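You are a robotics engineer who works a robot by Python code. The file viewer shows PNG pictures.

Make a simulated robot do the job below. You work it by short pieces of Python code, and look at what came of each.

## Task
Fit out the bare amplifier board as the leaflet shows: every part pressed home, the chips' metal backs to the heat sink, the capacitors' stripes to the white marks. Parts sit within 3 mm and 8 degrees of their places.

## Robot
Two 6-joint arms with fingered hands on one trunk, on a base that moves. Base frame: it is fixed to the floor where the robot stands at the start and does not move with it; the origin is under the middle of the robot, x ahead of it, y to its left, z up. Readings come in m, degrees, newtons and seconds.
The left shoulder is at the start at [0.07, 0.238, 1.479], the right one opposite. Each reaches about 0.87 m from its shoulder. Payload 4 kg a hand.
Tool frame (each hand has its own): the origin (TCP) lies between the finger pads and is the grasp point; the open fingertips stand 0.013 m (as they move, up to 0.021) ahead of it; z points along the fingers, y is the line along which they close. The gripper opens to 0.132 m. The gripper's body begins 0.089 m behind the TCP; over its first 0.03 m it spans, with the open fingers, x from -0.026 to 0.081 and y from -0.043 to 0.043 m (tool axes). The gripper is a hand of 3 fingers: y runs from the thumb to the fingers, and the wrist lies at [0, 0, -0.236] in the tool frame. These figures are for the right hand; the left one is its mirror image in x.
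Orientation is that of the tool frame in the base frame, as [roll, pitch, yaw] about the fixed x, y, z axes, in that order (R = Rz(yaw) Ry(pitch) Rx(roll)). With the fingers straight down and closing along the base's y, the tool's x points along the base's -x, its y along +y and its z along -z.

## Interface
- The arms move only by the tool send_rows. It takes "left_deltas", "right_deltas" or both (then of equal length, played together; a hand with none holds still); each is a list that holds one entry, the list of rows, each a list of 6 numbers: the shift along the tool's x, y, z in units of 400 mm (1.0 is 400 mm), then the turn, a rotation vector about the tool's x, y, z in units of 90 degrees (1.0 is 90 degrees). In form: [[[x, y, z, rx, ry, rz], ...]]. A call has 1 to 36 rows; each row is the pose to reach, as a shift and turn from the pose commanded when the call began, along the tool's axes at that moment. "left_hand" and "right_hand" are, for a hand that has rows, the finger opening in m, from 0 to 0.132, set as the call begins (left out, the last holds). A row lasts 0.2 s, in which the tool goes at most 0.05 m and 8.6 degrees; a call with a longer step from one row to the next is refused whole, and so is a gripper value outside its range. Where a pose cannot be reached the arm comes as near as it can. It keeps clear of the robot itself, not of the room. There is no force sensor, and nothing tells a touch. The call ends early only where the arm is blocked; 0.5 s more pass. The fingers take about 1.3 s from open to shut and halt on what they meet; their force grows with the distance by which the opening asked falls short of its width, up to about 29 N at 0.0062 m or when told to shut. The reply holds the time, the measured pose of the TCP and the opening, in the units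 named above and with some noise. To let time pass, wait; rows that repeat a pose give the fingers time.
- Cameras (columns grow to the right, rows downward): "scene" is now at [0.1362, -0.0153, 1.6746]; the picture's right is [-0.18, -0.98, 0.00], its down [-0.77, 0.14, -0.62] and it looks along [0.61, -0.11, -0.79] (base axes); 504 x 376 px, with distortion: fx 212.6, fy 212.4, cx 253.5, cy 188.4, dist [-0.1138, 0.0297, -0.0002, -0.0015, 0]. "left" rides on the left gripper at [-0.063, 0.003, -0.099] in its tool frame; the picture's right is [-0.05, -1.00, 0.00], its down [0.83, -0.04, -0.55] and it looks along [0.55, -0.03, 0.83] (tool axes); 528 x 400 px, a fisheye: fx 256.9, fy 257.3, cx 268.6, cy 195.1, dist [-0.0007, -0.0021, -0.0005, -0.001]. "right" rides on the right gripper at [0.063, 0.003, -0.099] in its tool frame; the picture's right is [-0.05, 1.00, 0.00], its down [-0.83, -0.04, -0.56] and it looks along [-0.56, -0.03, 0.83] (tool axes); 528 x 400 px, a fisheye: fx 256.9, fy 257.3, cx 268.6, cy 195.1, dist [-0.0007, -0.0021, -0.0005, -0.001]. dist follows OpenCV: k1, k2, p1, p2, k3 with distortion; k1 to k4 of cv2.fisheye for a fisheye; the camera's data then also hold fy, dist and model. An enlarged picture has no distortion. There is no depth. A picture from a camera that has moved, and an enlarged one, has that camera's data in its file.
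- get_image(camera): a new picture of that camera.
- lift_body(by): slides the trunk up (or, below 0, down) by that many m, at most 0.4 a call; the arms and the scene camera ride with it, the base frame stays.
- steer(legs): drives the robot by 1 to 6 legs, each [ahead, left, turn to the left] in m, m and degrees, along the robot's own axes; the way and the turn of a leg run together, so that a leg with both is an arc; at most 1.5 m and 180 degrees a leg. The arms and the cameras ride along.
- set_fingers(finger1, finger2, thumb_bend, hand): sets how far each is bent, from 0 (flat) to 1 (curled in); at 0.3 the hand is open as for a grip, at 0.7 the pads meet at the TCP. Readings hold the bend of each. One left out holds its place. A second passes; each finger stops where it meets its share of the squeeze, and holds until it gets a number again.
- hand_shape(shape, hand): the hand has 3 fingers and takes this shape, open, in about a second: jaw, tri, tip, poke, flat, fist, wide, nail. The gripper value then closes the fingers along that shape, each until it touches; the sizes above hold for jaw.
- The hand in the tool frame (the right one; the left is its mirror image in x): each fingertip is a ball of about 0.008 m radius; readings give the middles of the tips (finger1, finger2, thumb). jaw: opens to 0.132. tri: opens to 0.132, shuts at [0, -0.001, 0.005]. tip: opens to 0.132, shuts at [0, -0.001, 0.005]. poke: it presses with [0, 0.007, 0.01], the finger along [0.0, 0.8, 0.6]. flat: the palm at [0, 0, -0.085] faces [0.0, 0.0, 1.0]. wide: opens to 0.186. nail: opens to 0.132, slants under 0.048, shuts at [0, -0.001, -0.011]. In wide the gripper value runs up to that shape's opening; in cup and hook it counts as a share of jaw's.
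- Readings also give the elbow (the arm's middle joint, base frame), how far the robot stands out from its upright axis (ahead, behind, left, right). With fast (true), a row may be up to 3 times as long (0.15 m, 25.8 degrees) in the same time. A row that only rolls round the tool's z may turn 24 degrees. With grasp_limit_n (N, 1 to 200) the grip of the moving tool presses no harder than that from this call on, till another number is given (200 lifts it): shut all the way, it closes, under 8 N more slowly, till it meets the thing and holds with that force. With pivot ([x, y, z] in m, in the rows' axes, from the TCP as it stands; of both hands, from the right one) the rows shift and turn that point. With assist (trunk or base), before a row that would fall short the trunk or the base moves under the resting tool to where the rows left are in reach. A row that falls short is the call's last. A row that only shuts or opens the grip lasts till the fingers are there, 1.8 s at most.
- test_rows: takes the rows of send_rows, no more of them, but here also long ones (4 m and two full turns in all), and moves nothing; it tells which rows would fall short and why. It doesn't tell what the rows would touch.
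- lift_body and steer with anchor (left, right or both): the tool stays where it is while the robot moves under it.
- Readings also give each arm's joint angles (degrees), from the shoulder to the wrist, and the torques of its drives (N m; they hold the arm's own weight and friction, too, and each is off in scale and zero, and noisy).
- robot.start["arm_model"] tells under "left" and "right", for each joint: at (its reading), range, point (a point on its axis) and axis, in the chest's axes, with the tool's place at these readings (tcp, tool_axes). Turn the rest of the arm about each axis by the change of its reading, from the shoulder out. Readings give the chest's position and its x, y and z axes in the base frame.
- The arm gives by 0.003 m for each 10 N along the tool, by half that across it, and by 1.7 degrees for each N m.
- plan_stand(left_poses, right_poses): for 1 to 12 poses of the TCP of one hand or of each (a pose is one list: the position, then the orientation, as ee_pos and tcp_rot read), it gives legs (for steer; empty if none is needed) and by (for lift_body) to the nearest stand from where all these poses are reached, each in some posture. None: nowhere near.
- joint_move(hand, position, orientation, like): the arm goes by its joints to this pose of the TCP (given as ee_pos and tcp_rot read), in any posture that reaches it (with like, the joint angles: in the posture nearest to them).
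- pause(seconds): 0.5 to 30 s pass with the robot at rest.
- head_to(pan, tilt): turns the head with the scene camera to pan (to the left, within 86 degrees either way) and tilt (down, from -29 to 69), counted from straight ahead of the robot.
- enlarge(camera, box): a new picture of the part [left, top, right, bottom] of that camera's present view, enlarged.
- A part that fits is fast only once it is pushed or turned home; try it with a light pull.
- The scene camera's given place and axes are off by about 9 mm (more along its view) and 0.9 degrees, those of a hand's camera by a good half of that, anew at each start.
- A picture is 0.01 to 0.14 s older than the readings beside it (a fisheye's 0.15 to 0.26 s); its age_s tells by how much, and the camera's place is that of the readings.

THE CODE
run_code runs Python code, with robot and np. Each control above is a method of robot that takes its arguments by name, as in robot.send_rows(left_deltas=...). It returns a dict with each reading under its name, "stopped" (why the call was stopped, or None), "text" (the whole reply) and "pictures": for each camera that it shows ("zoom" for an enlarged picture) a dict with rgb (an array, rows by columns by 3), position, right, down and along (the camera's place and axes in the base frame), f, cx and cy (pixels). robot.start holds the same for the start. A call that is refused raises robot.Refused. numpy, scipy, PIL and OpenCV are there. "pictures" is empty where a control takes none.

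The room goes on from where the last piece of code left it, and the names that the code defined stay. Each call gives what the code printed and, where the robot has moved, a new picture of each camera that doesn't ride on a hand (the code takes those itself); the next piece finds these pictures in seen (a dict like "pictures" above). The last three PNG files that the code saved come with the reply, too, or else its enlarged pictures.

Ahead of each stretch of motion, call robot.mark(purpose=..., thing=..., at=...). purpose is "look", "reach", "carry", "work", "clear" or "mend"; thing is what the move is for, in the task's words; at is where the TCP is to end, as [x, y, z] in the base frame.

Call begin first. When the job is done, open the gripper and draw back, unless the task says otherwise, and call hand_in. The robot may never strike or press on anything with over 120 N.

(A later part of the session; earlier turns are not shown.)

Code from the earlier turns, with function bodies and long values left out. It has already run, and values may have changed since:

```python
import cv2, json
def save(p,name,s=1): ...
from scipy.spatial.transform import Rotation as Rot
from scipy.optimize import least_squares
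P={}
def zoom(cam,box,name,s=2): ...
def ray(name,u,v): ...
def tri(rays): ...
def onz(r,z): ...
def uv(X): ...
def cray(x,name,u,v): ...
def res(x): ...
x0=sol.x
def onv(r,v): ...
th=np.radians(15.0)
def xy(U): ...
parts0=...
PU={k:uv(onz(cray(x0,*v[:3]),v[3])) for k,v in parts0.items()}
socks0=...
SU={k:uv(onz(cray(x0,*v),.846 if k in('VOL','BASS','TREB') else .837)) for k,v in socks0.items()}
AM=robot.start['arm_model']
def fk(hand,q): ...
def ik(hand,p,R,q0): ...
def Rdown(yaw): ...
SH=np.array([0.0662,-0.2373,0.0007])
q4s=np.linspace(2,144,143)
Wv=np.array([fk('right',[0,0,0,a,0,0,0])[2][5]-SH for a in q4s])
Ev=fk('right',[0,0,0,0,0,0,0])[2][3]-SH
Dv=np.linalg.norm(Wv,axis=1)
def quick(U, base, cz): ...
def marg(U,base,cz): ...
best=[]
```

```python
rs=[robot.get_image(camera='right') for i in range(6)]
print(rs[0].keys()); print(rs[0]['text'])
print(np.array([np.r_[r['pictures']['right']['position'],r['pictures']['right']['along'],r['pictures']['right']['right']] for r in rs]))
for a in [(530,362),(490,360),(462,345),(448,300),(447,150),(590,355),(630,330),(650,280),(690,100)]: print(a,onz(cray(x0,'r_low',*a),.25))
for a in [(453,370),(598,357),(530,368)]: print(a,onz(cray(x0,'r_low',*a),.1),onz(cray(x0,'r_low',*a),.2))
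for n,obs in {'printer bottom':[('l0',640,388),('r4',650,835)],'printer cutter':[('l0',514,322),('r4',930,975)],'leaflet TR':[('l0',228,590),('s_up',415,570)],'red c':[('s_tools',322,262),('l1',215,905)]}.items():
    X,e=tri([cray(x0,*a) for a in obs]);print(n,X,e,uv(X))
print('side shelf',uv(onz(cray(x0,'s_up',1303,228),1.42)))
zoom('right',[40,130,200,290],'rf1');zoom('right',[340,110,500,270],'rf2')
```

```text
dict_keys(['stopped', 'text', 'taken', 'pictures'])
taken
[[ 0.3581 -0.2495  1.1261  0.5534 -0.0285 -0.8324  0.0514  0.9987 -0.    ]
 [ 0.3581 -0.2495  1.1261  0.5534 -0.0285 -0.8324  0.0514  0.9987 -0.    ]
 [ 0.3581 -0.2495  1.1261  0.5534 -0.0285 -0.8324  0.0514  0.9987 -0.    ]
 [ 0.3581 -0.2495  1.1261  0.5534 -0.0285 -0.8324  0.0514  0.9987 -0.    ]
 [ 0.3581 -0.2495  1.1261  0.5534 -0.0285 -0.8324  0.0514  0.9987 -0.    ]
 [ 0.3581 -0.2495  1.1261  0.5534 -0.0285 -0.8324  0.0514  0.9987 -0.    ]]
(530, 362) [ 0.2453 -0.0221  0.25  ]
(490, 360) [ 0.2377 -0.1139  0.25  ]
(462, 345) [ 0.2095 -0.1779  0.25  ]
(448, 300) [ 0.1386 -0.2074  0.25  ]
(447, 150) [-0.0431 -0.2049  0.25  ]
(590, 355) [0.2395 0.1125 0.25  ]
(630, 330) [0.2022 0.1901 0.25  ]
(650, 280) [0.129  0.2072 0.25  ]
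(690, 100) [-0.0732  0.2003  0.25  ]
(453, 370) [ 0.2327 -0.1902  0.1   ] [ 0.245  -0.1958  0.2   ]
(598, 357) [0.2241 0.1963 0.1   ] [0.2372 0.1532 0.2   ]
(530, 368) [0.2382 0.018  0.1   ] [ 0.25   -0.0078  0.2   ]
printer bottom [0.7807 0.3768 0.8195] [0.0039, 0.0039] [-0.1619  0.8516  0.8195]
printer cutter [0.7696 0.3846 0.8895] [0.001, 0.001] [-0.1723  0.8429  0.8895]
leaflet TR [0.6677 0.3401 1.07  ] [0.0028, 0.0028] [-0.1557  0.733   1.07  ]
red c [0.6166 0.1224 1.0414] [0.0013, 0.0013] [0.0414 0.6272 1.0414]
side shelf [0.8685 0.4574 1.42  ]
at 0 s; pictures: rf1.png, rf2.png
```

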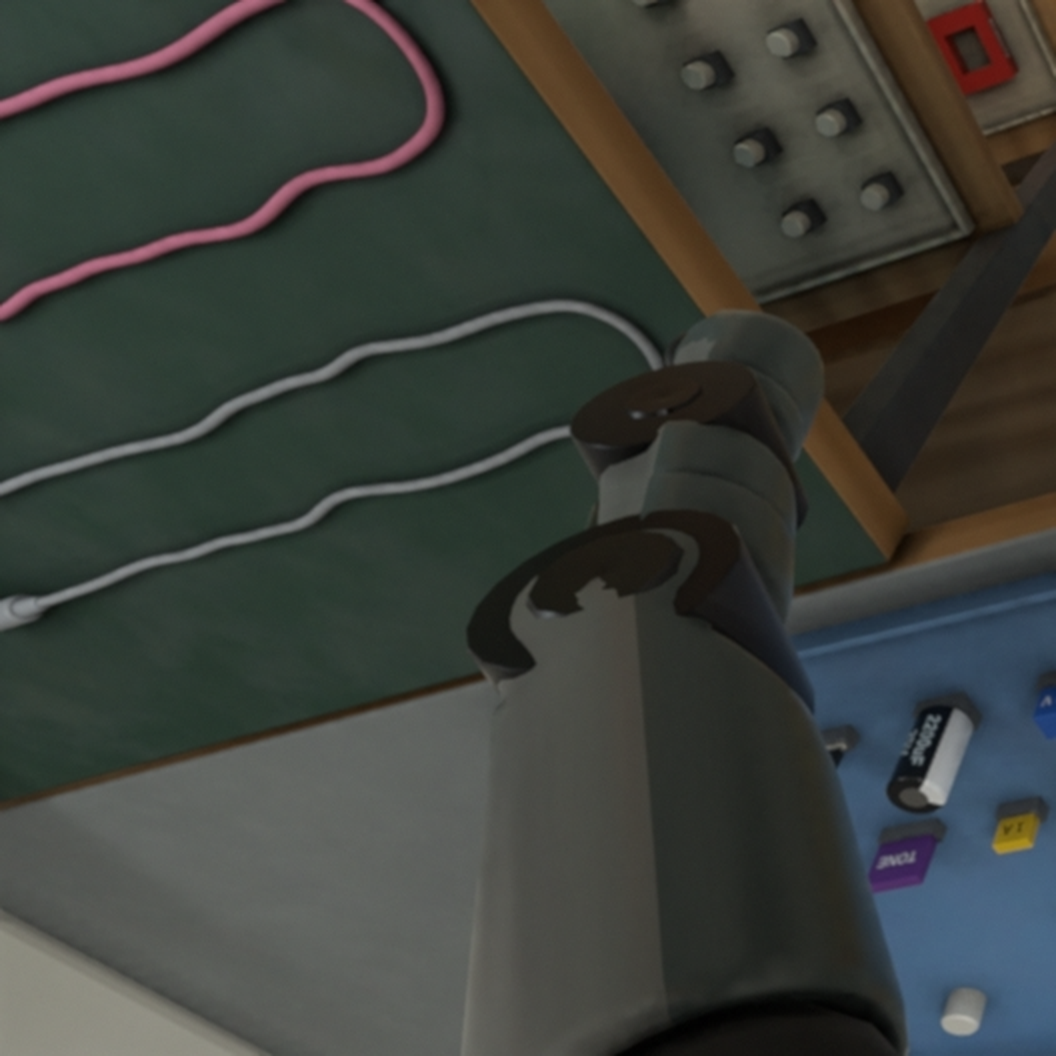

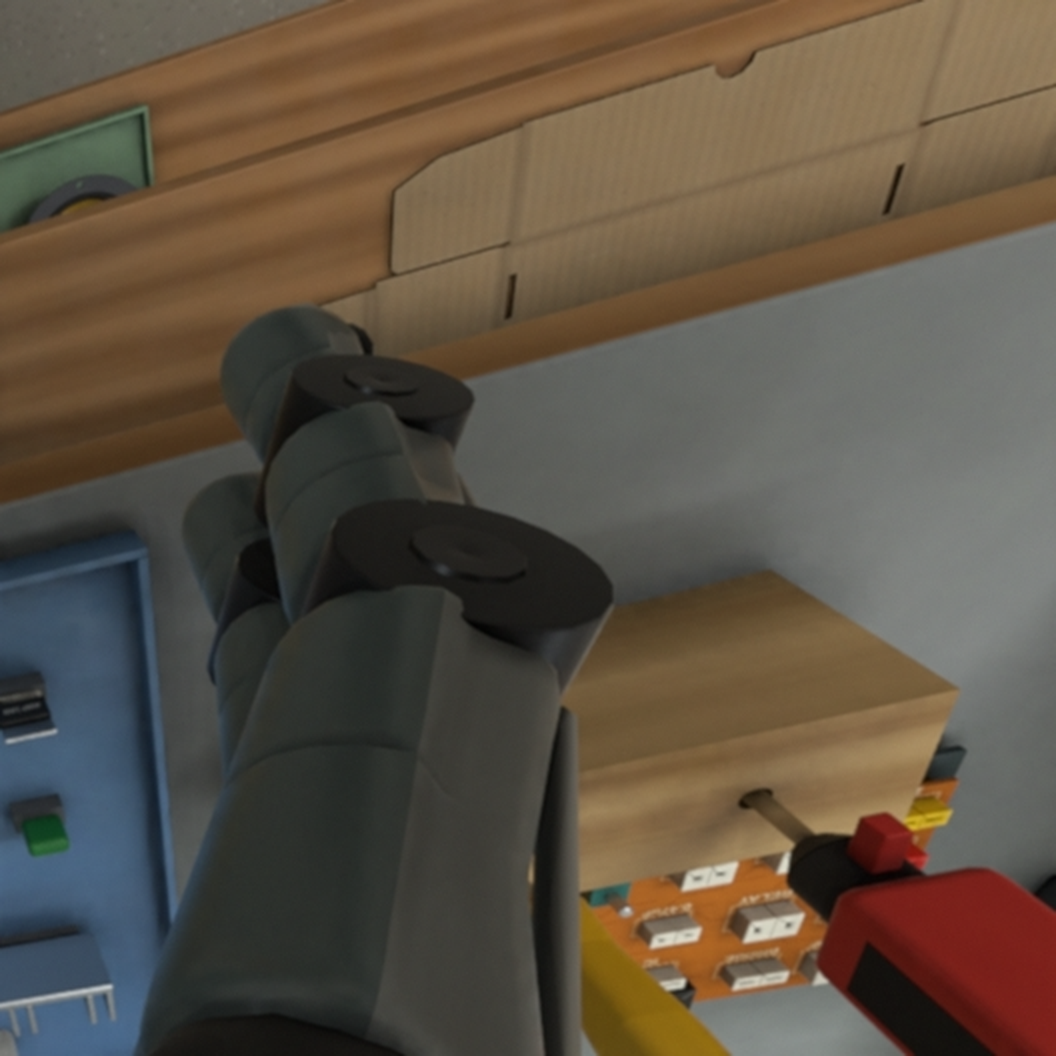

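```python
def armpts(U,base,cz):
    a=np.radians(base[2]);f=np.array([-np.sin(a),np.cos(a)]);l=np.array([-np.cos(a),-np.sin(a)])
    q=quick(U,base,cz)
    if q is None:return None
    E=SH+Rot.from_rotvec([0,-np.radians(q[0]),0]).apply(Rot.from_rotvec([-np.radians(q[1]),0,0]).apply(Ev))
    return q,np.r_[base[:2]+f*E[0]+l*E[1],E[2]+cz],np.array([U[0],U[1],U[2]+.236])
BOX=[((.037,.618,.8),(.09,.672,1.043)),((.128,.637,.8),(.16,.669,1.012)),((-.7,.66,.8),(-.145,.75,1.085))]
def clr(E,W):
    t=np.linspace(0,1,16)[:,None];p=E+(W-E)*t;r=np.interp(t[:,0],[0,.35,.45,.8,.85,1],[.055,.045,.032,.032,.042,.042])
    return min((np.linalg.norm(np.maximum(0,np.maximum(np.array(lo)-p,p-np.array(hi))),axis=1)-r).min() for lo,hi in BOX)
def score(U,base,cz,hov=.06,needphi=True):
    m=99
    for dz in(-.005,hov):
        o=armpts([U[0],U[1],U[2]+dz],base,cz)
        if o is None:return -99
        q,E,W=o
        m=min(m,q[1]+21,(q[2]-25)/2,(112-q[3]),(62-q[1])/2,(138-q[2])/2,(q[5]-9) if needphi else 99,(clr(E,W)-.03)*500,(q[0]+60)/2)
    return m
SU['SINK']=(SU['H1']+SU['H2'])/2
PAIRS=[('chipA','IC1',.85,.858),('chipB','IC2',.85,.858),('chipC','IC3',.85,.858),('sink','SINK',.86,.87),('clipA','IC1',.86,.885),('clipB','IC2',.86,.885),('clipC','IC3',.86,.885),('capA','C1',.86,.87),('capB','C2',.86,.87),
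('bridge','BR',.85,.858),('relay','RL',.85,.858),('greenA','F1',.845,.855),('greenB','F2',.845,.855),('tone','TONE',.85,.858),('fuse3','A3',.845,.855),('fuse1','A1',.845,.855),('orangeA','O1',.845,.855),('orangeB','O2',.845,.855),('knobR','VOL',.84,.857),('knobA','BASS',.84,.857),('knobB','TREB',.84,.857)]
us=np.arange(-.25,.34,.025)
for yb,vmax in((15,.21),(20,.2)):
  for cz in (1.38,1.41):
    print('yaw',yb,'cz',cz)
    for a,b,za,zb in PAIRS:
        sa=np.array([score([*PU[a][:2],za],np.array([u,vmax,yb]),cz) for u in us]);sb=np.array([score([*SU[b][:2],zb],np.array([u,vmax,yb]),cz) for u in us])
        f=lambda s:(us[s>0].min().round(3),us[s>0].max().round(3)) if (s>0).any() else None
        print('  ',a,*(f(sa) or ['-']),'|',b,*(f(sb) or ['-']),'SAME' if (np.minimum(sa,sb)>0).any() else '')
```

```text
yaw 15 cz 1.38
   chipA -0.0 0.175 | IC1 -0.125 0.025 SAME
   chipB 0.2 0.325 | IC2 -0.075 0.075 
   chipC - | IC3 -0.025 0.1 
   sink 0.05 0.325 | SINK -0.075 0.05 SAME
   clipA 0.175 0.325 | IC1 -0.125 0.05 
   clipB 0.225 0.325 | IC2 -0.1 0.1 
   clipC 0.275 0.325 | IC3 -0.05 0.15 
   capA 0.15 0.3 | C1 -0.2 -0.075 
   capB 0.325 0.325 | C2 -0.25 -0.0 
   bridge 0.075 0.225 | BR -0.175 -0.05 
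   relay 0.25 0.325 | RL -0.025 0.05 
   greenA -0.05 0.25 | F1 0.025 0.1 SAME
   greenB 0.15 0.325 | F2 0.05 0.15 SAME
   tone 0.325 0.325 | TONE -0.075 0.2 
   fuse3 0.075 0.325 | A3 -0.25 0.025 
   fuse1 0.275 0.325 | A1 -0.25 -0.0 
   orangeA 0.025 0.325 | O1 - 
   orangeB 0.2 0.325 | O2 - 
   knobR - | VOL - 
   knobA 0.2 0.325 | BASS 0.1 0.175 
   knobB - | TREB -0.125 0.2 
yaw 15 cz 1.41
   chipA -0.025 0.2 | IC1 -0.125 -0.025 SAME
   chipB 0.175 0.325 | IC2 -0.075 0.025 
   chipC - | IC3 -0.025 0.075 
   sink 0.075 0.325 | SINK -0.075 -0.0 
   clipA 0.225 0.325 | IC1 -0.125 0.025 
   clipB 0.275 0.325 | IC2 -0.075 0.05 
   clipC 0.325 0.325 | IC3 -0.025 0.1 
   capA 0.125 0.3 | C1 -0.2 -0.125 
   capB 0.3 0.325 | C2 -0.225 -0.025 
   bridge 0.05 0.25 | BR -0.15 -0.1 
   relay 0.225 0.325 | RL -0.175 0.025 
   greenA -0.075 0.275 | F1 -0.15 0.075 SAME
   greenB 0.1 0.325 | F2 -0.1 0.1 SAME
   tone 0.3 0.325 | TONE -0.05 0.15 
   fuse3 0.05 0.325 | A3 -0.25 0.025 
   fuse1 0.225 0.325 | A1 -0.25 -0.0 
   orangeA -0.025 0.325 | O1 -0.25 0.075 SAME
   orangeB 0.175 0.325 | O2 0.05 0.1 
   knobR - | VOL 0.075 0.15 
   knobA 0.2 0.3 | BASS 0.05 0.175 
   knobB - | TREB -0.1 0.225 
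yaw 20 cz 1.38
   chipA 0.05 0.25 | IC1 -0.075 0.05 SAME
   chipB 0.225 0.325 | IC2 -0.05 0.1 
   chipC - | IC3 -0.05 0.15 
   sink -0.025 0.325 | SINK -0.1 0.075 SAME
   clipA 0.125 0.325 | IC1 -0.175 0.075 
   clipB 0.175 0.325 | IC2 -0.125 0.125 
   clipC 0.225 0.325 | IC3 -0.075 0.175 
   capA 0.175 0.325 | C1 -0.225 -0.05 
   capB - | C2 -0.25 0.025 
   bridge 0.1 0.3 | BR -0.175 -0.025 
   relay 0.3 0.325 | RL -0.0 0.075 
   greenA -0.0 0.3 | F1 0.05 0.125 SAME
   greenB 0.2 0.325 | F2 0.05 0.175 
   tone - | TONE -0.125 0.2 
   fuse3 0.125 0.325 | A3 -0.25 0.075 
   fuse1 0.325 0.325 | A1 -0.25 0.075 
   orangeA 0.075 0.325 | O1 0.1 0.125 SAME
   orangeB 0.25 0.325 | O2 0.15 0.175 
   knobR - | VOL 0.175 0.2 
   knobA 0.15 0.325 | BASS 0.1 0.25 SAME
   knobB - | TREB -0.2 0.275 
yaw 20 cz 1.41
   chipA 0.025 0.25 | IC1 -0.125 -0.0 
   chipB 0.2 0.325 | IC2 -0.075 0.05 
   chipC - | IC3 -0.05 0.1 
   sink 0.025 0.325 | SINK -0.075 0.025 SAME
   clipA 0.15 0.325 | IC1 -0.15 0.05 
   clipB 0.2 0.325 | IC2 -0.1 0.1 
   clipC 0.275 0.325 | IC3 -0.05 0.125 
   capA 0.15 0.325 | C1 -0.2 -0.1 
   capB - | C2 -0.25 -0.0 
   bridge 0.075 0.325 | BR -0.175 -0.05 
   relay 0.275 0.325 | RL -0.225 0.05 
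   greenA -0.025 0.325 | F1 -0.175 0.1 SAME
   greenB 0.175 0.325 | F2 -0.15 0.125 
   tone - | TONE -0.1 0.175 
   fuse3 0.1 0.325 | A3 -0.25 0.05 
   fuse1 0.275 0.325 | A1 -0.25 0.075 
   orangeA 0.025 0.325 | O1 -0.25 0.1 SAME
   orangeB 0.225 0.325 | O2 0.075 0.15 
   knobR - | VOL 0.1 0.2 
   knobA 0.175 0.325 | BASS -0.2 0.225 SAME
   knobB - | TREB -0.15 0.25
at 0 s; pictures: none, as the robot has not moved
```

```python
from scipy.spatial.transform import Slerp
LOG=[];S=dict(robot.start)
def upd(r):
    global S
    if 'right_ee_pos' in r: S=r; LOG.append({k:v for k,v in r.items() if k not in('pictures','text')})
    if r.get('stopped'): print('STOPPED:',r['stopped'])
    return r
def pose(hand='right'):
    return np.array(S[hand+'_ee_pos'],float),Rot.from_euler('xyz',S[hand+'_tcp_rot'],degrees=True).as_matrix()
def dense(p0,R0,wps,blend=.03):
    ps=[np.array(p0)]+[np.array(w[0],float) for w in wps];Rs=[R0]+[w[1] for w in wps]
    rv=[Rot.from_matrix(R@R0.T).as_rotvec() for R in Rs]
    K=[np.r_[p,r*.2] for p,r in zip(ps,rv)];out=[K[0]]
    for i in range(1,len(K)):
        a,b=K[i-1],K[i]
        if i<len(K)-1:
            c=K[i+1];d=min(blend,.5*np.linalg.norm(b-a),.5*np.linalg.norm(c-b))
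            s=b-(b-a)/max(np.linalg.norm(b-a),1e-9)*d;e=b+(c-b)/max(np.linalg.norm(c-b),1e-9)*d
            st=out[-1];out+=[st+(s-st)*t for t in np.linspace(0,1,30)[1:]]
            out+=[(1-t)**2*s+2*t*(1-t)*b+t*t*e for t in np.linspace(0,1,15)[1:]]
        else:
            st=out[-1];out+=[st+(b-st)*t for t in np.linspace(0,1,30)[1:]]
    return np.array(out)
def mkrows(p0,R0,wps,step=.035,n=None,blend=.03):
    K=dense(p0,R0,wps,blend);d=np.diff(K,axis=0)
    ds=np.maximum(np.linalg.norm(d[:,:3],axis=1),np.linalg.norm(d[:,3:],axis=1)/.2*.33);s=np.r_[0,np.cumsum(ds+1e-12)]
    if n is None: n=int(np.ceil(s[-1]/step))+(2 if s[-1]>1.5*step else 0)
    n=max(n,1);w=np.ones(n)
    if n>=4: w[0]=.45;w[-1]=.3;w[-2]=.7
    t=np.cumsum(w)/w.sum()*s[-1];rows=[]
    for x in t:
        k=np.array([np.interp(x,s,K[:,j]) for j in range(6)])
        rows.append([float(a) for a in np.r_[R0.T@(k[:3]-p0)/.4,R0.T@(k[3:]/.2)/(np.pi/2)]])
    return rows
def short(keys=('right_ee_pos','right_tcp_rot','right_gripper_width','right_joint angles','robot x, y, heading')):
    print('; '.join(f"{k}={S[k]}" for k in keys),'uv',uv(np.array(S['right_ee_pos'])))
CH=xy([*PU['chipA'][:2],.85])
robot.mark(purpose='reach',thing='first chip',at=[float(a) for a in CH])
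r=upd(robot.hand_shape(shape='tip',hand='right'));print(r['text'])
pl,Rl=pose('left');pr,Rr=pose('right')
rowsL=mkrows(pl,Rl,[([.40,.24,.99],Rl),([.15,.31,.72],Rl)],n=20,blend=.1)
rowsR=mkrows(pr,Rr,[([.29,-.36,1.0],Rdown(160))],n=20)
print(robot.test_rows(left_deltas=[rowsL],right_deltas=[rowsR])['text'])
```

```text
clock: 0.9
left_ee_pos: [0.594, 0.1849, 1.1023]
left_tcp_rot: [179.9, -0.2, 179.9]
left_gripper_width: 0.1319
left_shape: jaw
left_bend: [0.3, 0.3, 0.3]
left_fingertips: [[-0.0118, 0.0744, 0.0053], [0.0126, 0.074, 0.0047], [0.0001, -0.075, 0.0044]]
left_joint angles: [37.7, -7.0, 0.0, 75.1, -6.0, -112.8, 92.0]
left_joint torques: [16.29, -2.97, -1.26, 6.15, 0.13, -0.01, -0.13]
left_elbow: [0.2882, 0.2031, 1.2466]
right_ee_pos: [0.4199, -0.2518, 1.0272]
right_tcp_rot: [180.0, -0.2, 179.9]
right_gripper_width: 0.1317
right_shape: tip
right_bend: [0.3, 0.3, 0.3]
right_fingertips: [[0.0114, 0.0741, 0.0046], [-0.0117, 0.0732, 0.0043], [-0.0002, -0.0752, 0.0037]]
right_joint angles: [3.3, 3.4, 0.0, 111.3, 3.7, -114.5, -88.7]
right_joint torques: [5.91, 1.23, 0.22, 5.45, 0.08, -0.08, 0.04]
right_elbow: [0.1184, -0.2567, 1.1621]
trunk travel left (down, up): [-0.925, 0.015]
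robot x, y, heading: [-0.0003, 0.0012, -0.0]
stands out: [0.681, 0.235, 0.298, 0.337]
chest position: [0.0029, 0.0004, 1.4778]
chest axes: [[1.0, 0.0, -0.0026], [0.0, 1.0, 0.0002], [0.0026, -0.0002, 1.0]]
head pan, tilt: [-10.4, 51.8]
every row is in reach
left fingertips at the last pose, as now bent (base frame): [[0.161, 0.383, 0.715], [0.137, 0.383, 0.715], [0.149, 0.234, 0.716]]
right fingertips at the last pose, as now bent (base frame): [[0.216, -0.346, 0.995], [0.224, -0.323, 0.995], [0.36, -0.385, 0.997]]
at 1 s; pictures: scene
```

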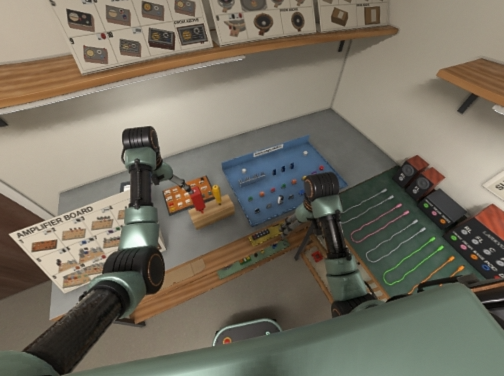

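```python
r=upd(robot.send_rows(left_deltas=[rowsL],right_deltas=[rowsR],right_hand=0.034));print(r['text']);print(r['pictures'].keys())
zoom('scene',[95,190,179,253],'a');zoom('scene',[85,225,169,288],'b');zoom('scene',[150,165,234,228],'s_board2')
```

```text
clock: 5.9
left_ee_pos: [0.1478, 0.3096, 0.7185]
left_tcp_rot: [179.9, -0.2, 179.9]
left_gripper_width: 0.1319
left_shape: jaw
left_bend: [0.3, 0.3, 0.3]
left_fingertips: [[-0.0118, 0.0744, 0.0053], [0.0126, 0.074, 0.0047], [0.0001, -0.075, 0.0044]]
left_joint angles: [-30.1, 9.9, 0.0, 76.9, 11.7, -47.1, 87.0]
left_joint torques: [-1.85, 1.3, -1.55, 4.18, 0.07, -0.02, -0.1]
left_elbow: [-0.0616, 0.2916, 1.1932]
right_ee_pos: [0.2899, -0.3602, 1.0006]
right_tcp_rot: [-179.7, -0.1, -110.0]
right_gripper_width: 0.0343
right_shape: tip
right_bend: [0.6, 0.6, 0.6]
right_fingertips: [[0.0118, 0.0244, 0.0047], [-0.0123, 0.0247, 0.0047], [0.0001, -0.0257, 0.0037]]
right_joint angles: [-27.8, 47.1, 0.0, 124.8, 40.2, -87.6, -135.2]
right_joint torques: [1.18, 8.34, 0.3, 4.64, -0.05, -0.14, 0.07]
right_elbow: [-0.0043, -0.4735, 1.2723]
left joints allow a turn about the tool's z of: [260.0, -80.0]
right joints allow a turn about the tool's z of: [300.0, -30.0]
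trunk travel left (down, up): [-0.925, 0.015]
robot x, y, heading: [-0.0003, 0.0012, -0.0]
stands out: [0.356, 0.235, 0.393, 0.553]
chest position: [0.0009, -0.0005, 1.4797]
chest axes: [[1.0, 0.0, -0.0004], [0.0, 1.0, 0.0005], [0.0004, -0.0005, 1.0]]
head pan, tilt: [-10.4, 51.8]
dict_keys([])
at 6 s; pictures: scene, a.png, b.png, s_board2.png
```

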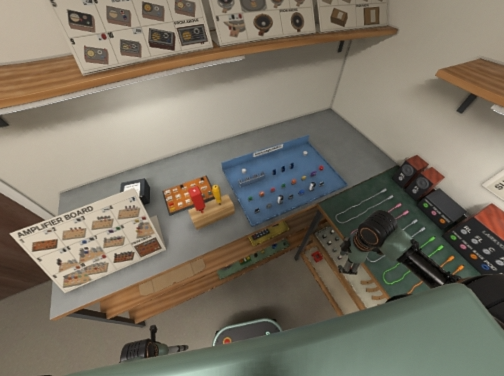

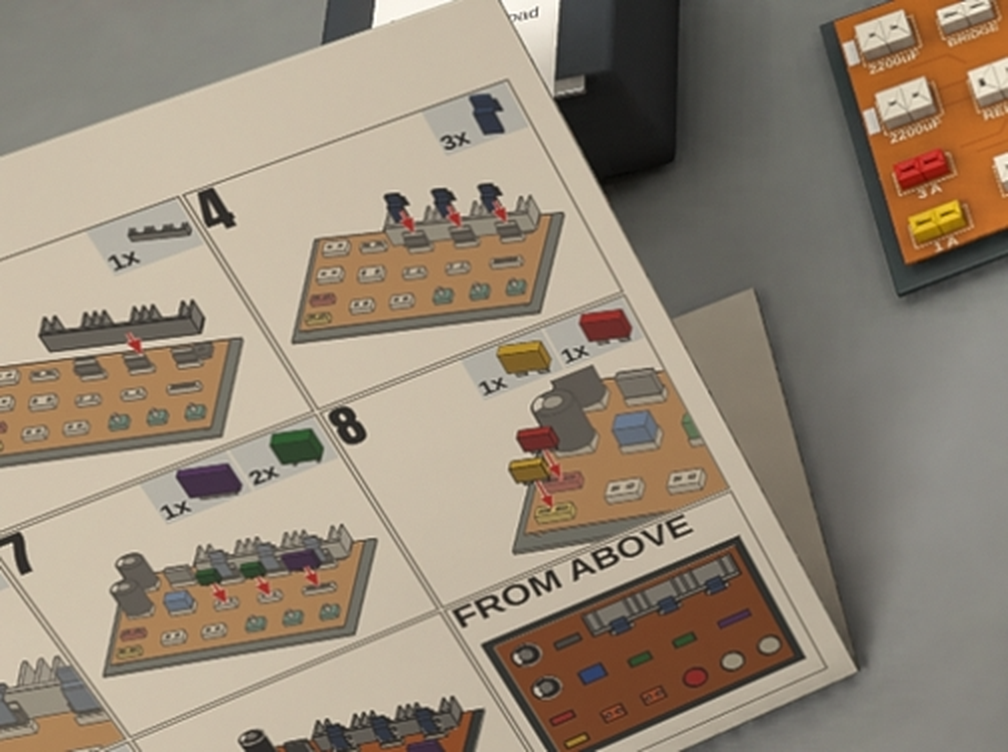

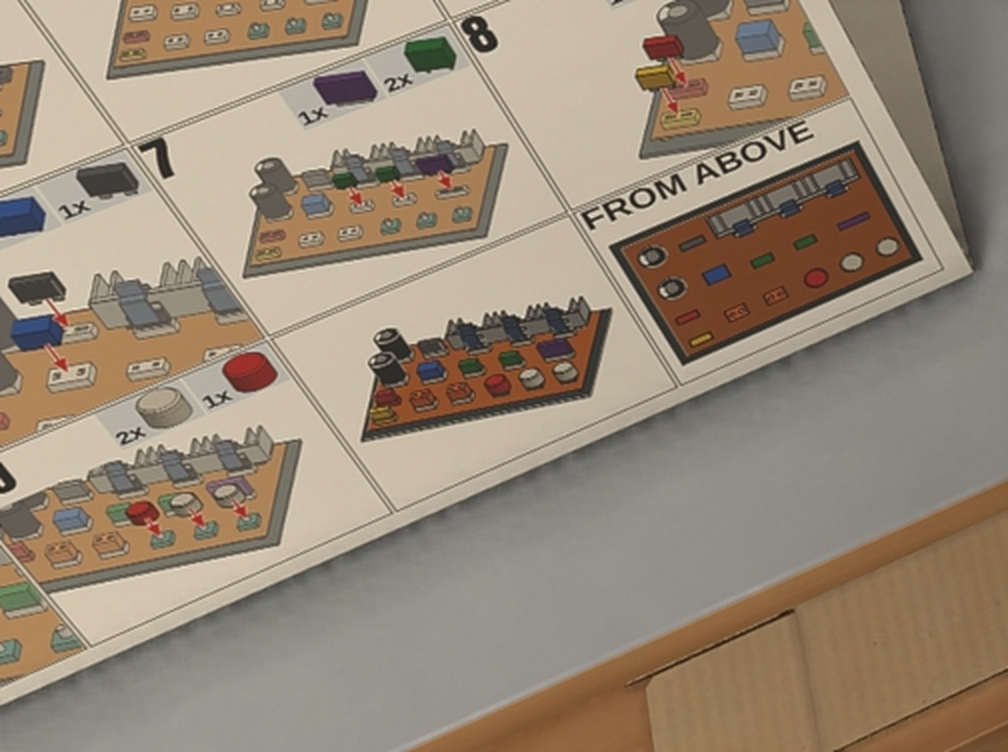

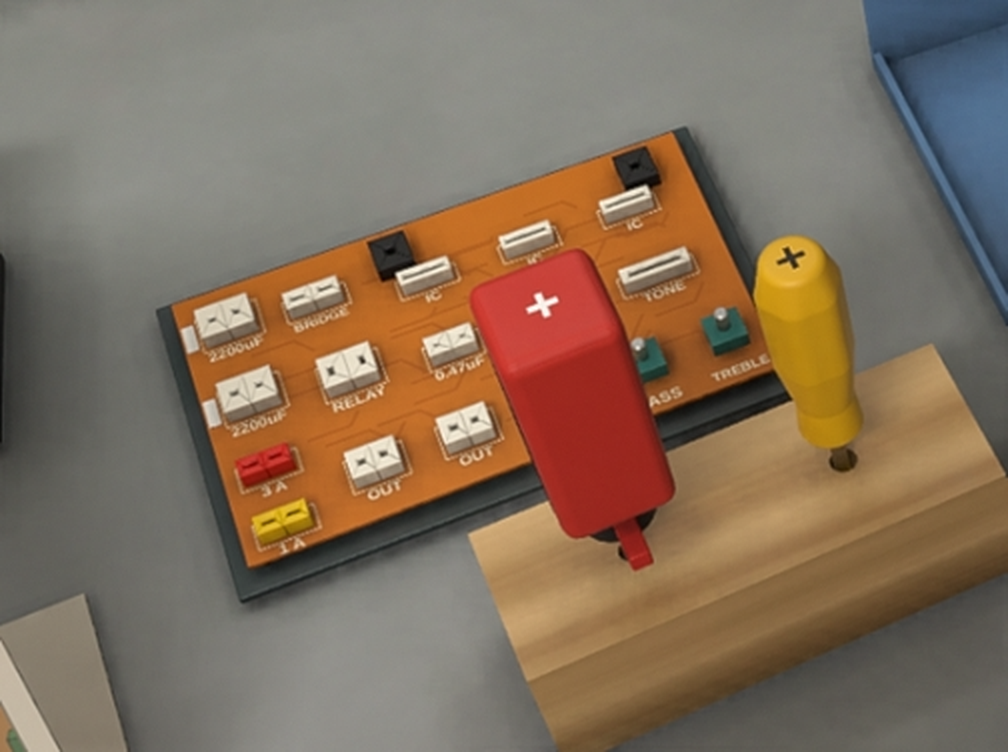

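```python
def hshot(name,box=None,s=2):
    if box is None:
        r=robot.get_image(camera='right');p=dict(r['pictures']['right']);p['cam']='right';p['s']=s;P[name]=p;save(p,name+'.png',s)
    else: p=zoom('right',box,name,s)
    p['S']={k:v for k,v in S.items() if k not in('pictures','text')};return p
hshot('h1');hshot('h1z',[190,130,340,280])
zoom('scene',[262,155,346,218],'s_t3')
def drive(u,v,yaw):
    bx,by,bh=S['robot x, y, heading'];T=xy([u,v,0])[:2]-[bx,by];h=np.radians(bh)
    d=np.array([[np.cos(h),np.sin(h)],[-np.sin(h),np.cos(h)]])@T;t=np.radians(yaw+15-bh)
    if abs(t)<np.radians(1.2): t=0
    if abs(t)>1e-6: d=np.linalg.solve(np.array([[np.sin(t),np.cos(t)-1],[1-np.cos(t),np.sin(t)]])/t,d)
    r=upd(robot.steer(legs=[[float(d[0]),float(d[1]),float(np.degrees(t))]]))
    b=S['robot x, y, heading'];print('base uv',uv([b[0],b[1],0])[:2],'yaw',round(b[2]-15,2));return r
r=drive(.045,.195,20);print(r['text'])
hshot('h2')
```

```text
base uv [0.0434 0.1944] yaw 20.8
clock: 8.2
left_ee_pos: [0.1405, 0.3443, 0.7199]
left_tcp_rot: [179.9, -0.1, -144.3]
left_gripper_width: 0.1319
left_shape: jaw
left_bend: [0.3, 0.3, 0.3]
left_fingertips: [[-0.0118, 0.0744, 0.0053], [0.0126, 0.074, 0.0047], [0.0001, -0.075, 0.0044]]
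left_joint angles: [-30.1, 9.9, 0.0, 76.9, 11.7, -47.1, 87.0]
left_joint torques: [-0.98, 1.0, -1.7, 4.23, 0.03, 0.01, -0.16]
left_elbow: [-0.0214, 0.2108, 1.1911]
right_ee_pos: [0.645, -0.1167, 1.0013]
right_tcp_rot: [-179.7, 0.0, -74.3]
right_gripper_width: 0.0343
right_shape: tip
right_bend: [0.6, 0.6, 0.6]
right_fingertips: [[0.0118, 0.0244, 0.0047], [-0.0123, 0.0247, 0.0047], [0.0001, -0.0257, 0.0037]]
right_joint angles: [-27.8, 47.1, 0.0, 124.8, 40.2, -87.7, -135.3]
right_joint torques: [2.12, 8.62, 0.23, 4.27, -0.03, -0.05, 0.03]
right_elbow: [0.4717, -0.3811, 1.2715]
trunk travel left (down, up): [-0.925, 0.015]
robot x, y, heading: [0.199, 0.0084, 35.8]
stands out: [0.354, 0.259, 0.393, 0.552]
chest position: [0.1991, 0.0055, 1.4789]
chest axes: [[0.8122, 0.5834, 0.0013], [-0.5834, 0.8122, 0.0004], [-0.0009, -0.0011, 1.0]]
head pan, tilt: [-10.4, 51.8]
at 8 s; pictures: scene, h1z.png, s_t3.png, h2.png
```

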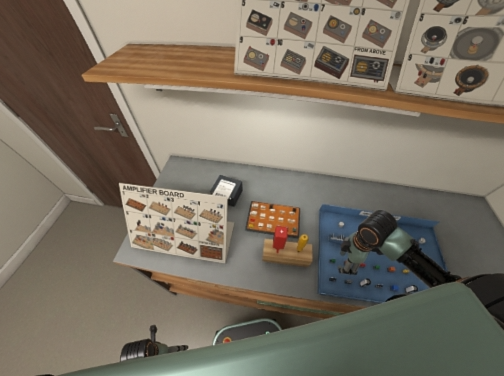

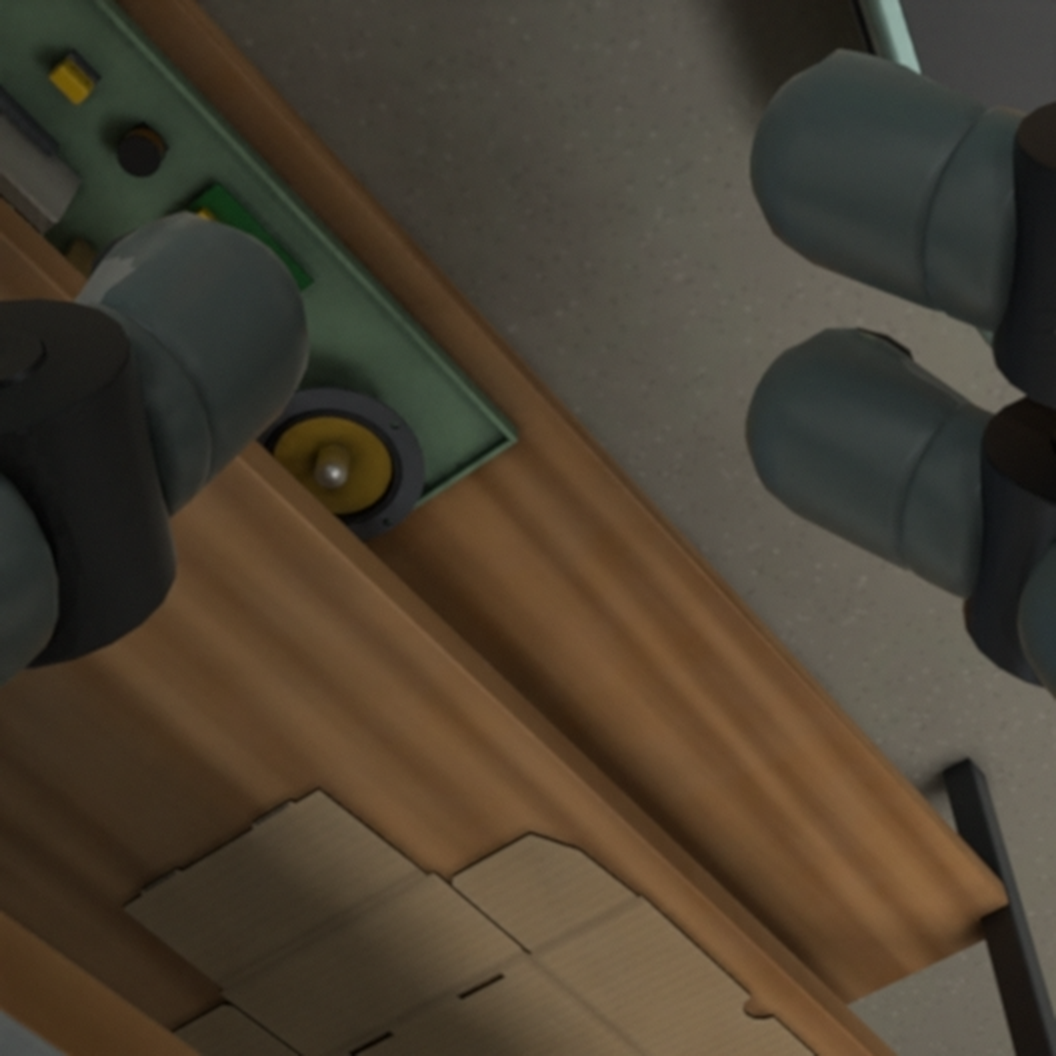

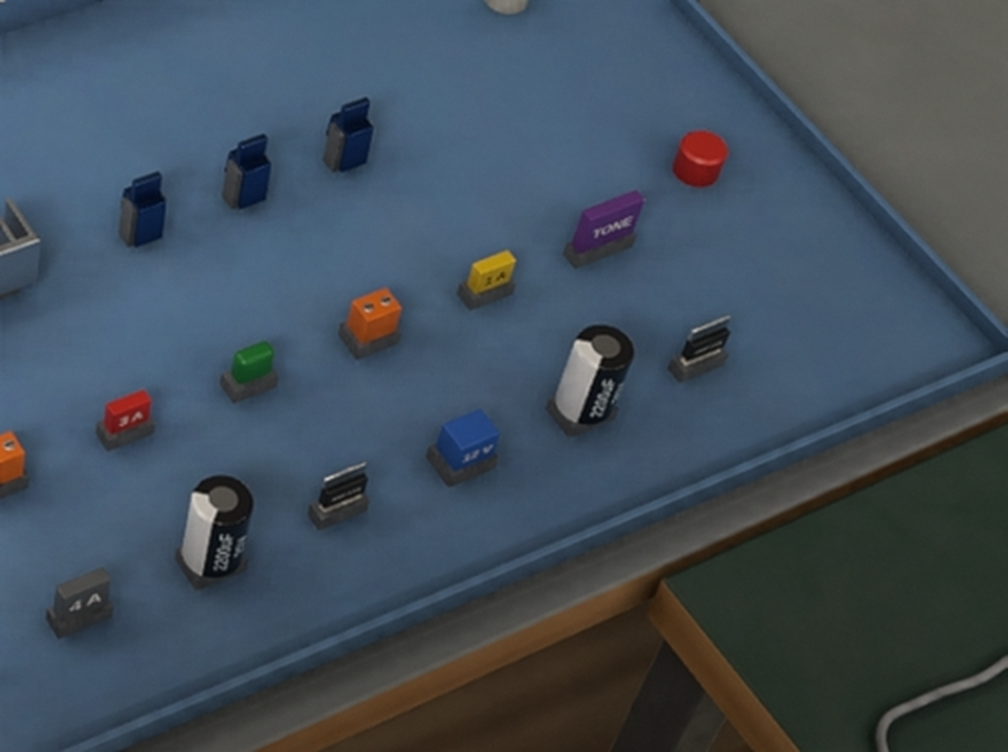

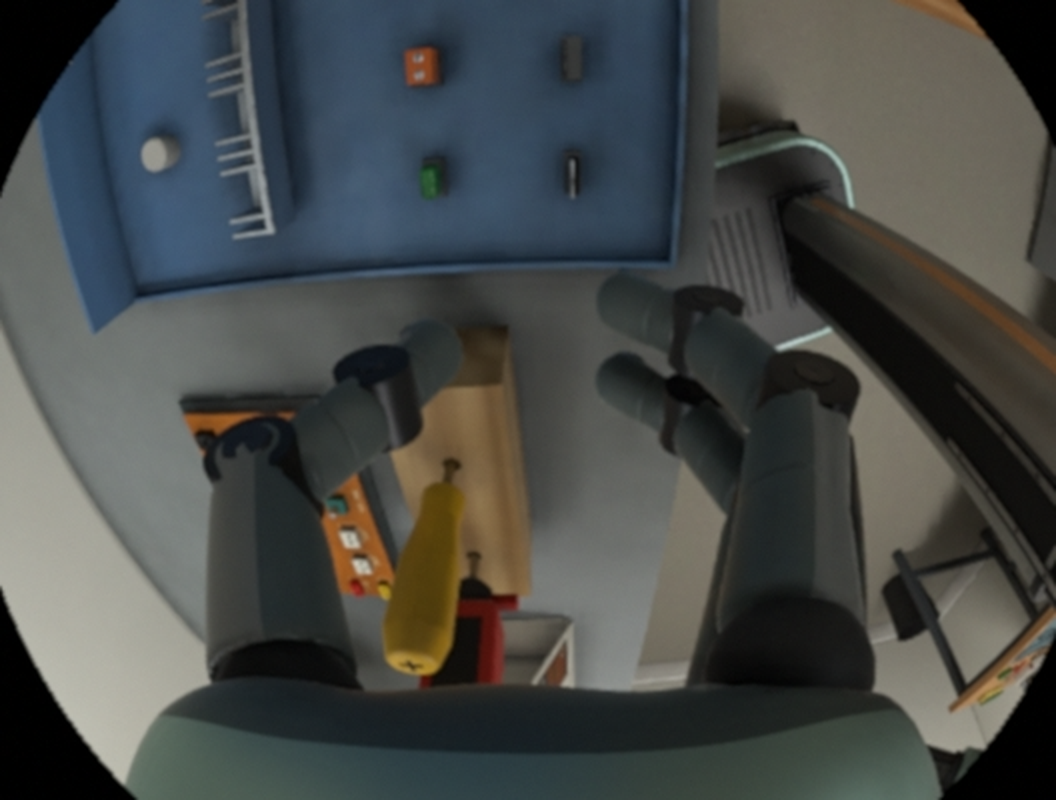

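```python
def camT(p): return np.array(p['position']),np.c_[p['right'],p['down'],p['along']]
def Tcam_tool(p):
    s=p['S'];t=np.array(s['right_ee_pos']);R=Rot.from_euler('xyz',s['right_tcp_rot'],degrees=True).as_matrix();o,C=camT(p);return R.T@(o-t),R.T@C
for n in('h1','h2'):print(Tcam_tool(P[n]))
def fray(name,u,v):
    p=P[name];s=p['s'];u=(u+.5)/s-.5;v=(v+.5)/s-.5
    if p.get('model')=='fisheye':
        K=np.array([[p['f'],0,p['cx']],[0,p['fy'],p['cy']],[0,0,1]]);a=cv2.fisheye.undistortPoints(np.array([[[u,v]]],float),K,np.array(p['dist'],float))[0,0];d=np.r_[a,1]
    else: d=np.array([(u-p['cx'])/p['f'],(v-p['cy'])/p['f'],1])
    return d/np.linalg.norm(d)
tc,Rc=Tcam_tool(P['h2'])
for n,u,v,x in[('tip1',630,302,.012),('tip2',625,380,-.012),('thumb',432,349,0),('DIP',708,298,.021),('PIP',812,375,.022),('tDIP',372,362,.009),('tPIP',250,442,.01)]:
    d=Rc@fray('h2',u,v);print(n,tc+d*(x-tc[0])/d[0])
hshot('h2a',[190,0,340,130]);hshot('h2b',[50,0,190,170]);hshot('h2c',[80,180,260,340])
```

```text
(array([ 0.0624,  0.0034, -0.0995]), array([[-0.0519, -0.8301, -0.5553],
       [ 0.9987, -0.0443, -0.0271],
       [-0.0021, -0.556 ,  0.8312]]))
(array([ 0.0625,  0.0036, -0.0995]), array([[-0.0501, -0.8312, -0.5536],
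       [ 0.9987, -0.0416, -0.028 ],
       [ 0.0002, -0.5544,  0.8324]]))
tip1 [0.012  0.0233 0.0133]
tip2 [-0.012   0.0233  0.016 ]
thumb [ 0.     -0.0272  0.0161]
DIP [ 0.021   0.0364 -0.0054]
PIP [ 0.022   0.0448 -0.0374]
tDIP [ 0.009  -0.0358 -0.0048]
tPIP [ 0.01   -0.0529 -0.0338]
at 8 s; pictures: h2a.png, h2b.png, h2c.png
```

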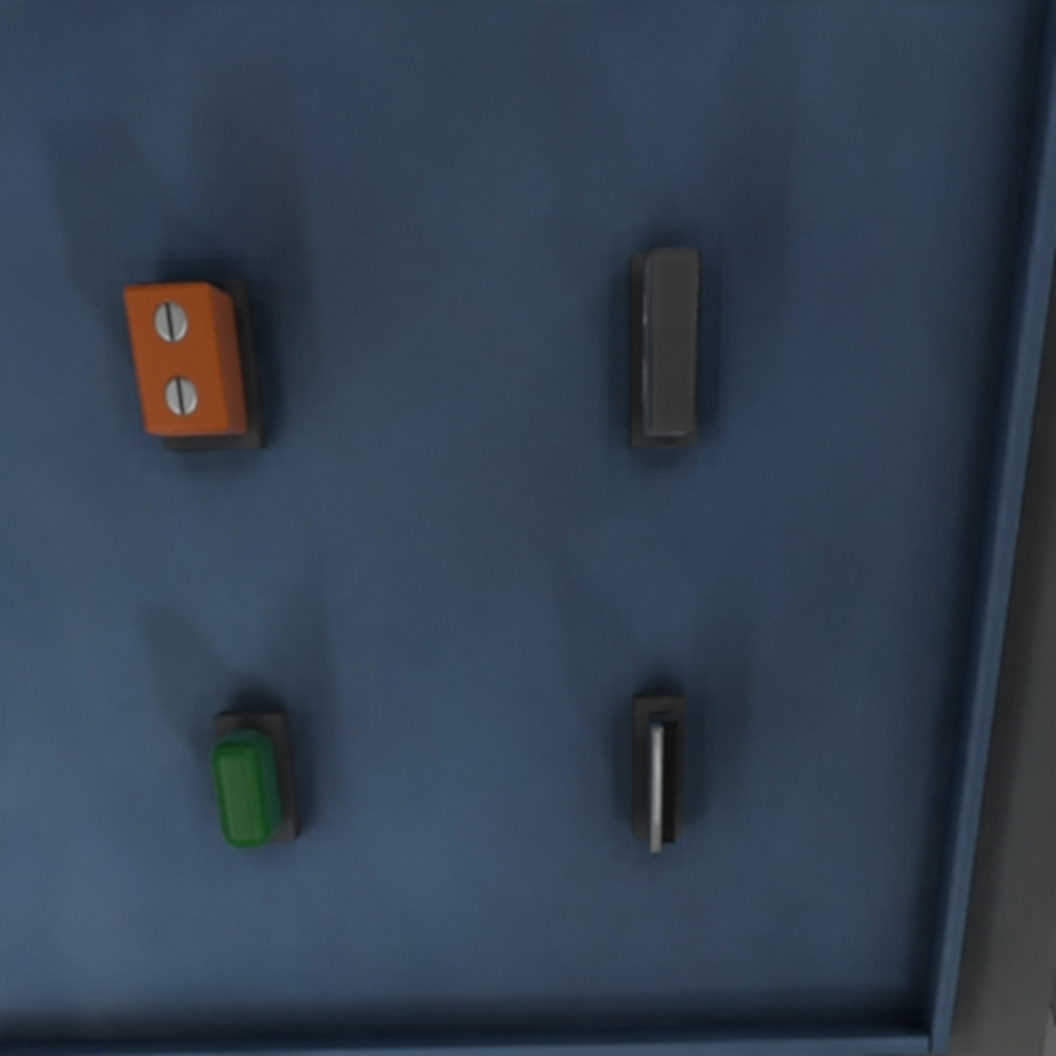

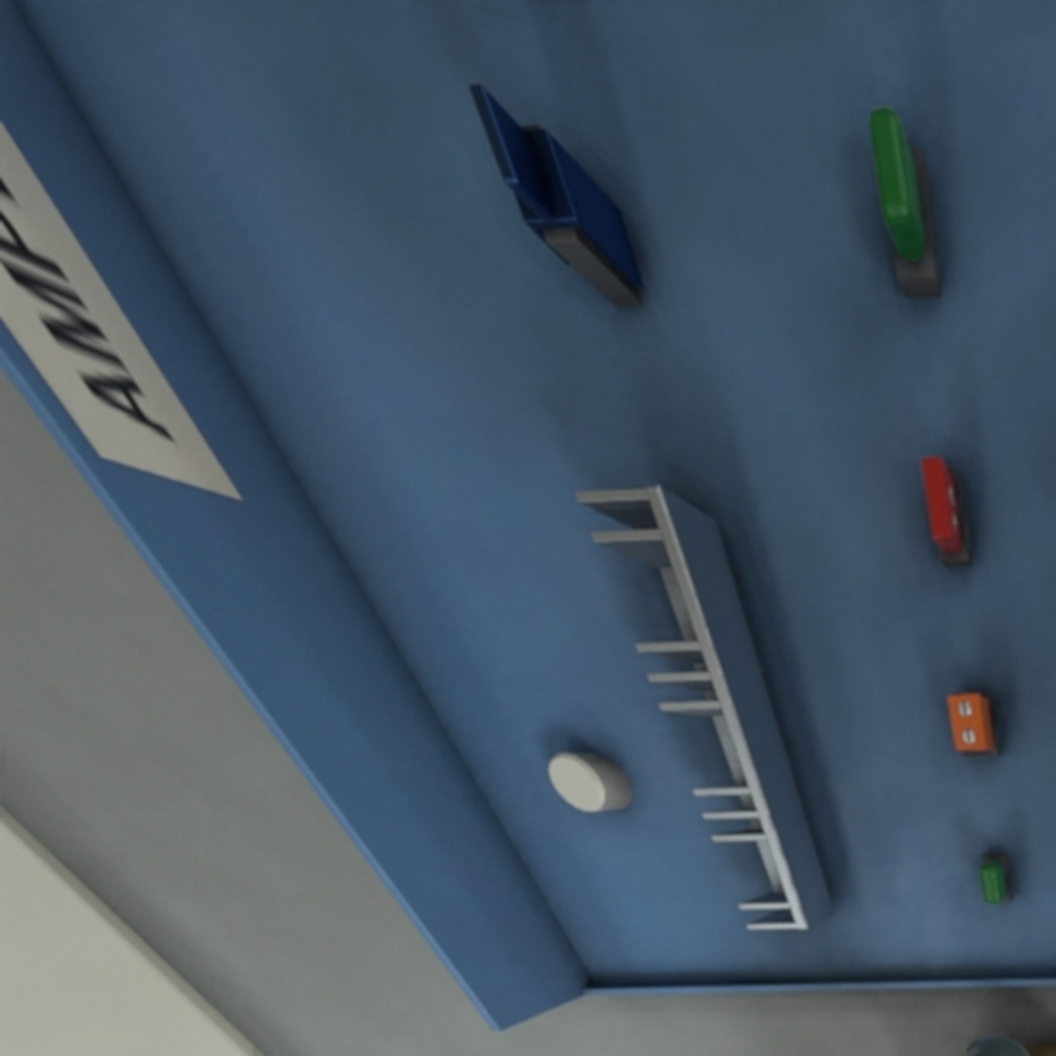

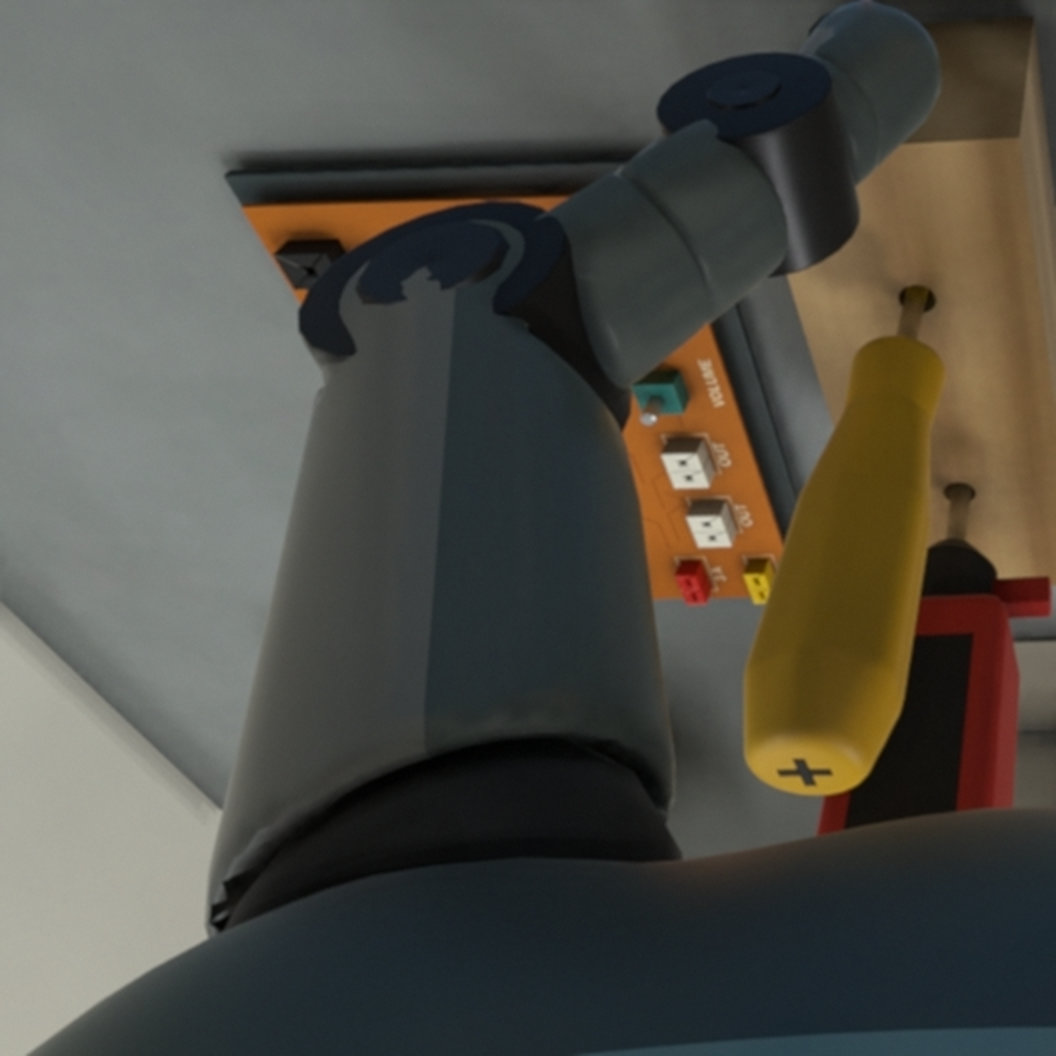

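```python
zoom('scene',[240,190,324,253],'s_b3');zoom('scene',[310,215,394,278],'s_t4')
r=upd(robot.lift_body(by=-0.09));short();print(S['chest position'])
hshot('h3');hshot('h3a',[150,20,350,220]);hshot('h3b',[20,40,200,220]);print(P['h3a']['f'],P['h1z']['f'])
```

```text
right_ee_pos=[0.6461, -0.1161, 0.9107]; right_tcp_rot=[-179.7, 0.0, -74.3]; right_gripper_width=0.0343; right_joint angles=[-27.8, 47.3, 0.0, 124.8, 40.3, -87.5, -135.2]; robot x, y, heading=[0.1993, 0.0085, 35.8] uv [0.2794 0.594  0.9107]
[0.2019, 0.007, 1.3892]
527.9 844.9
at 10 s; pictures: scene, h3.png, h3a.png, h3b.png
```

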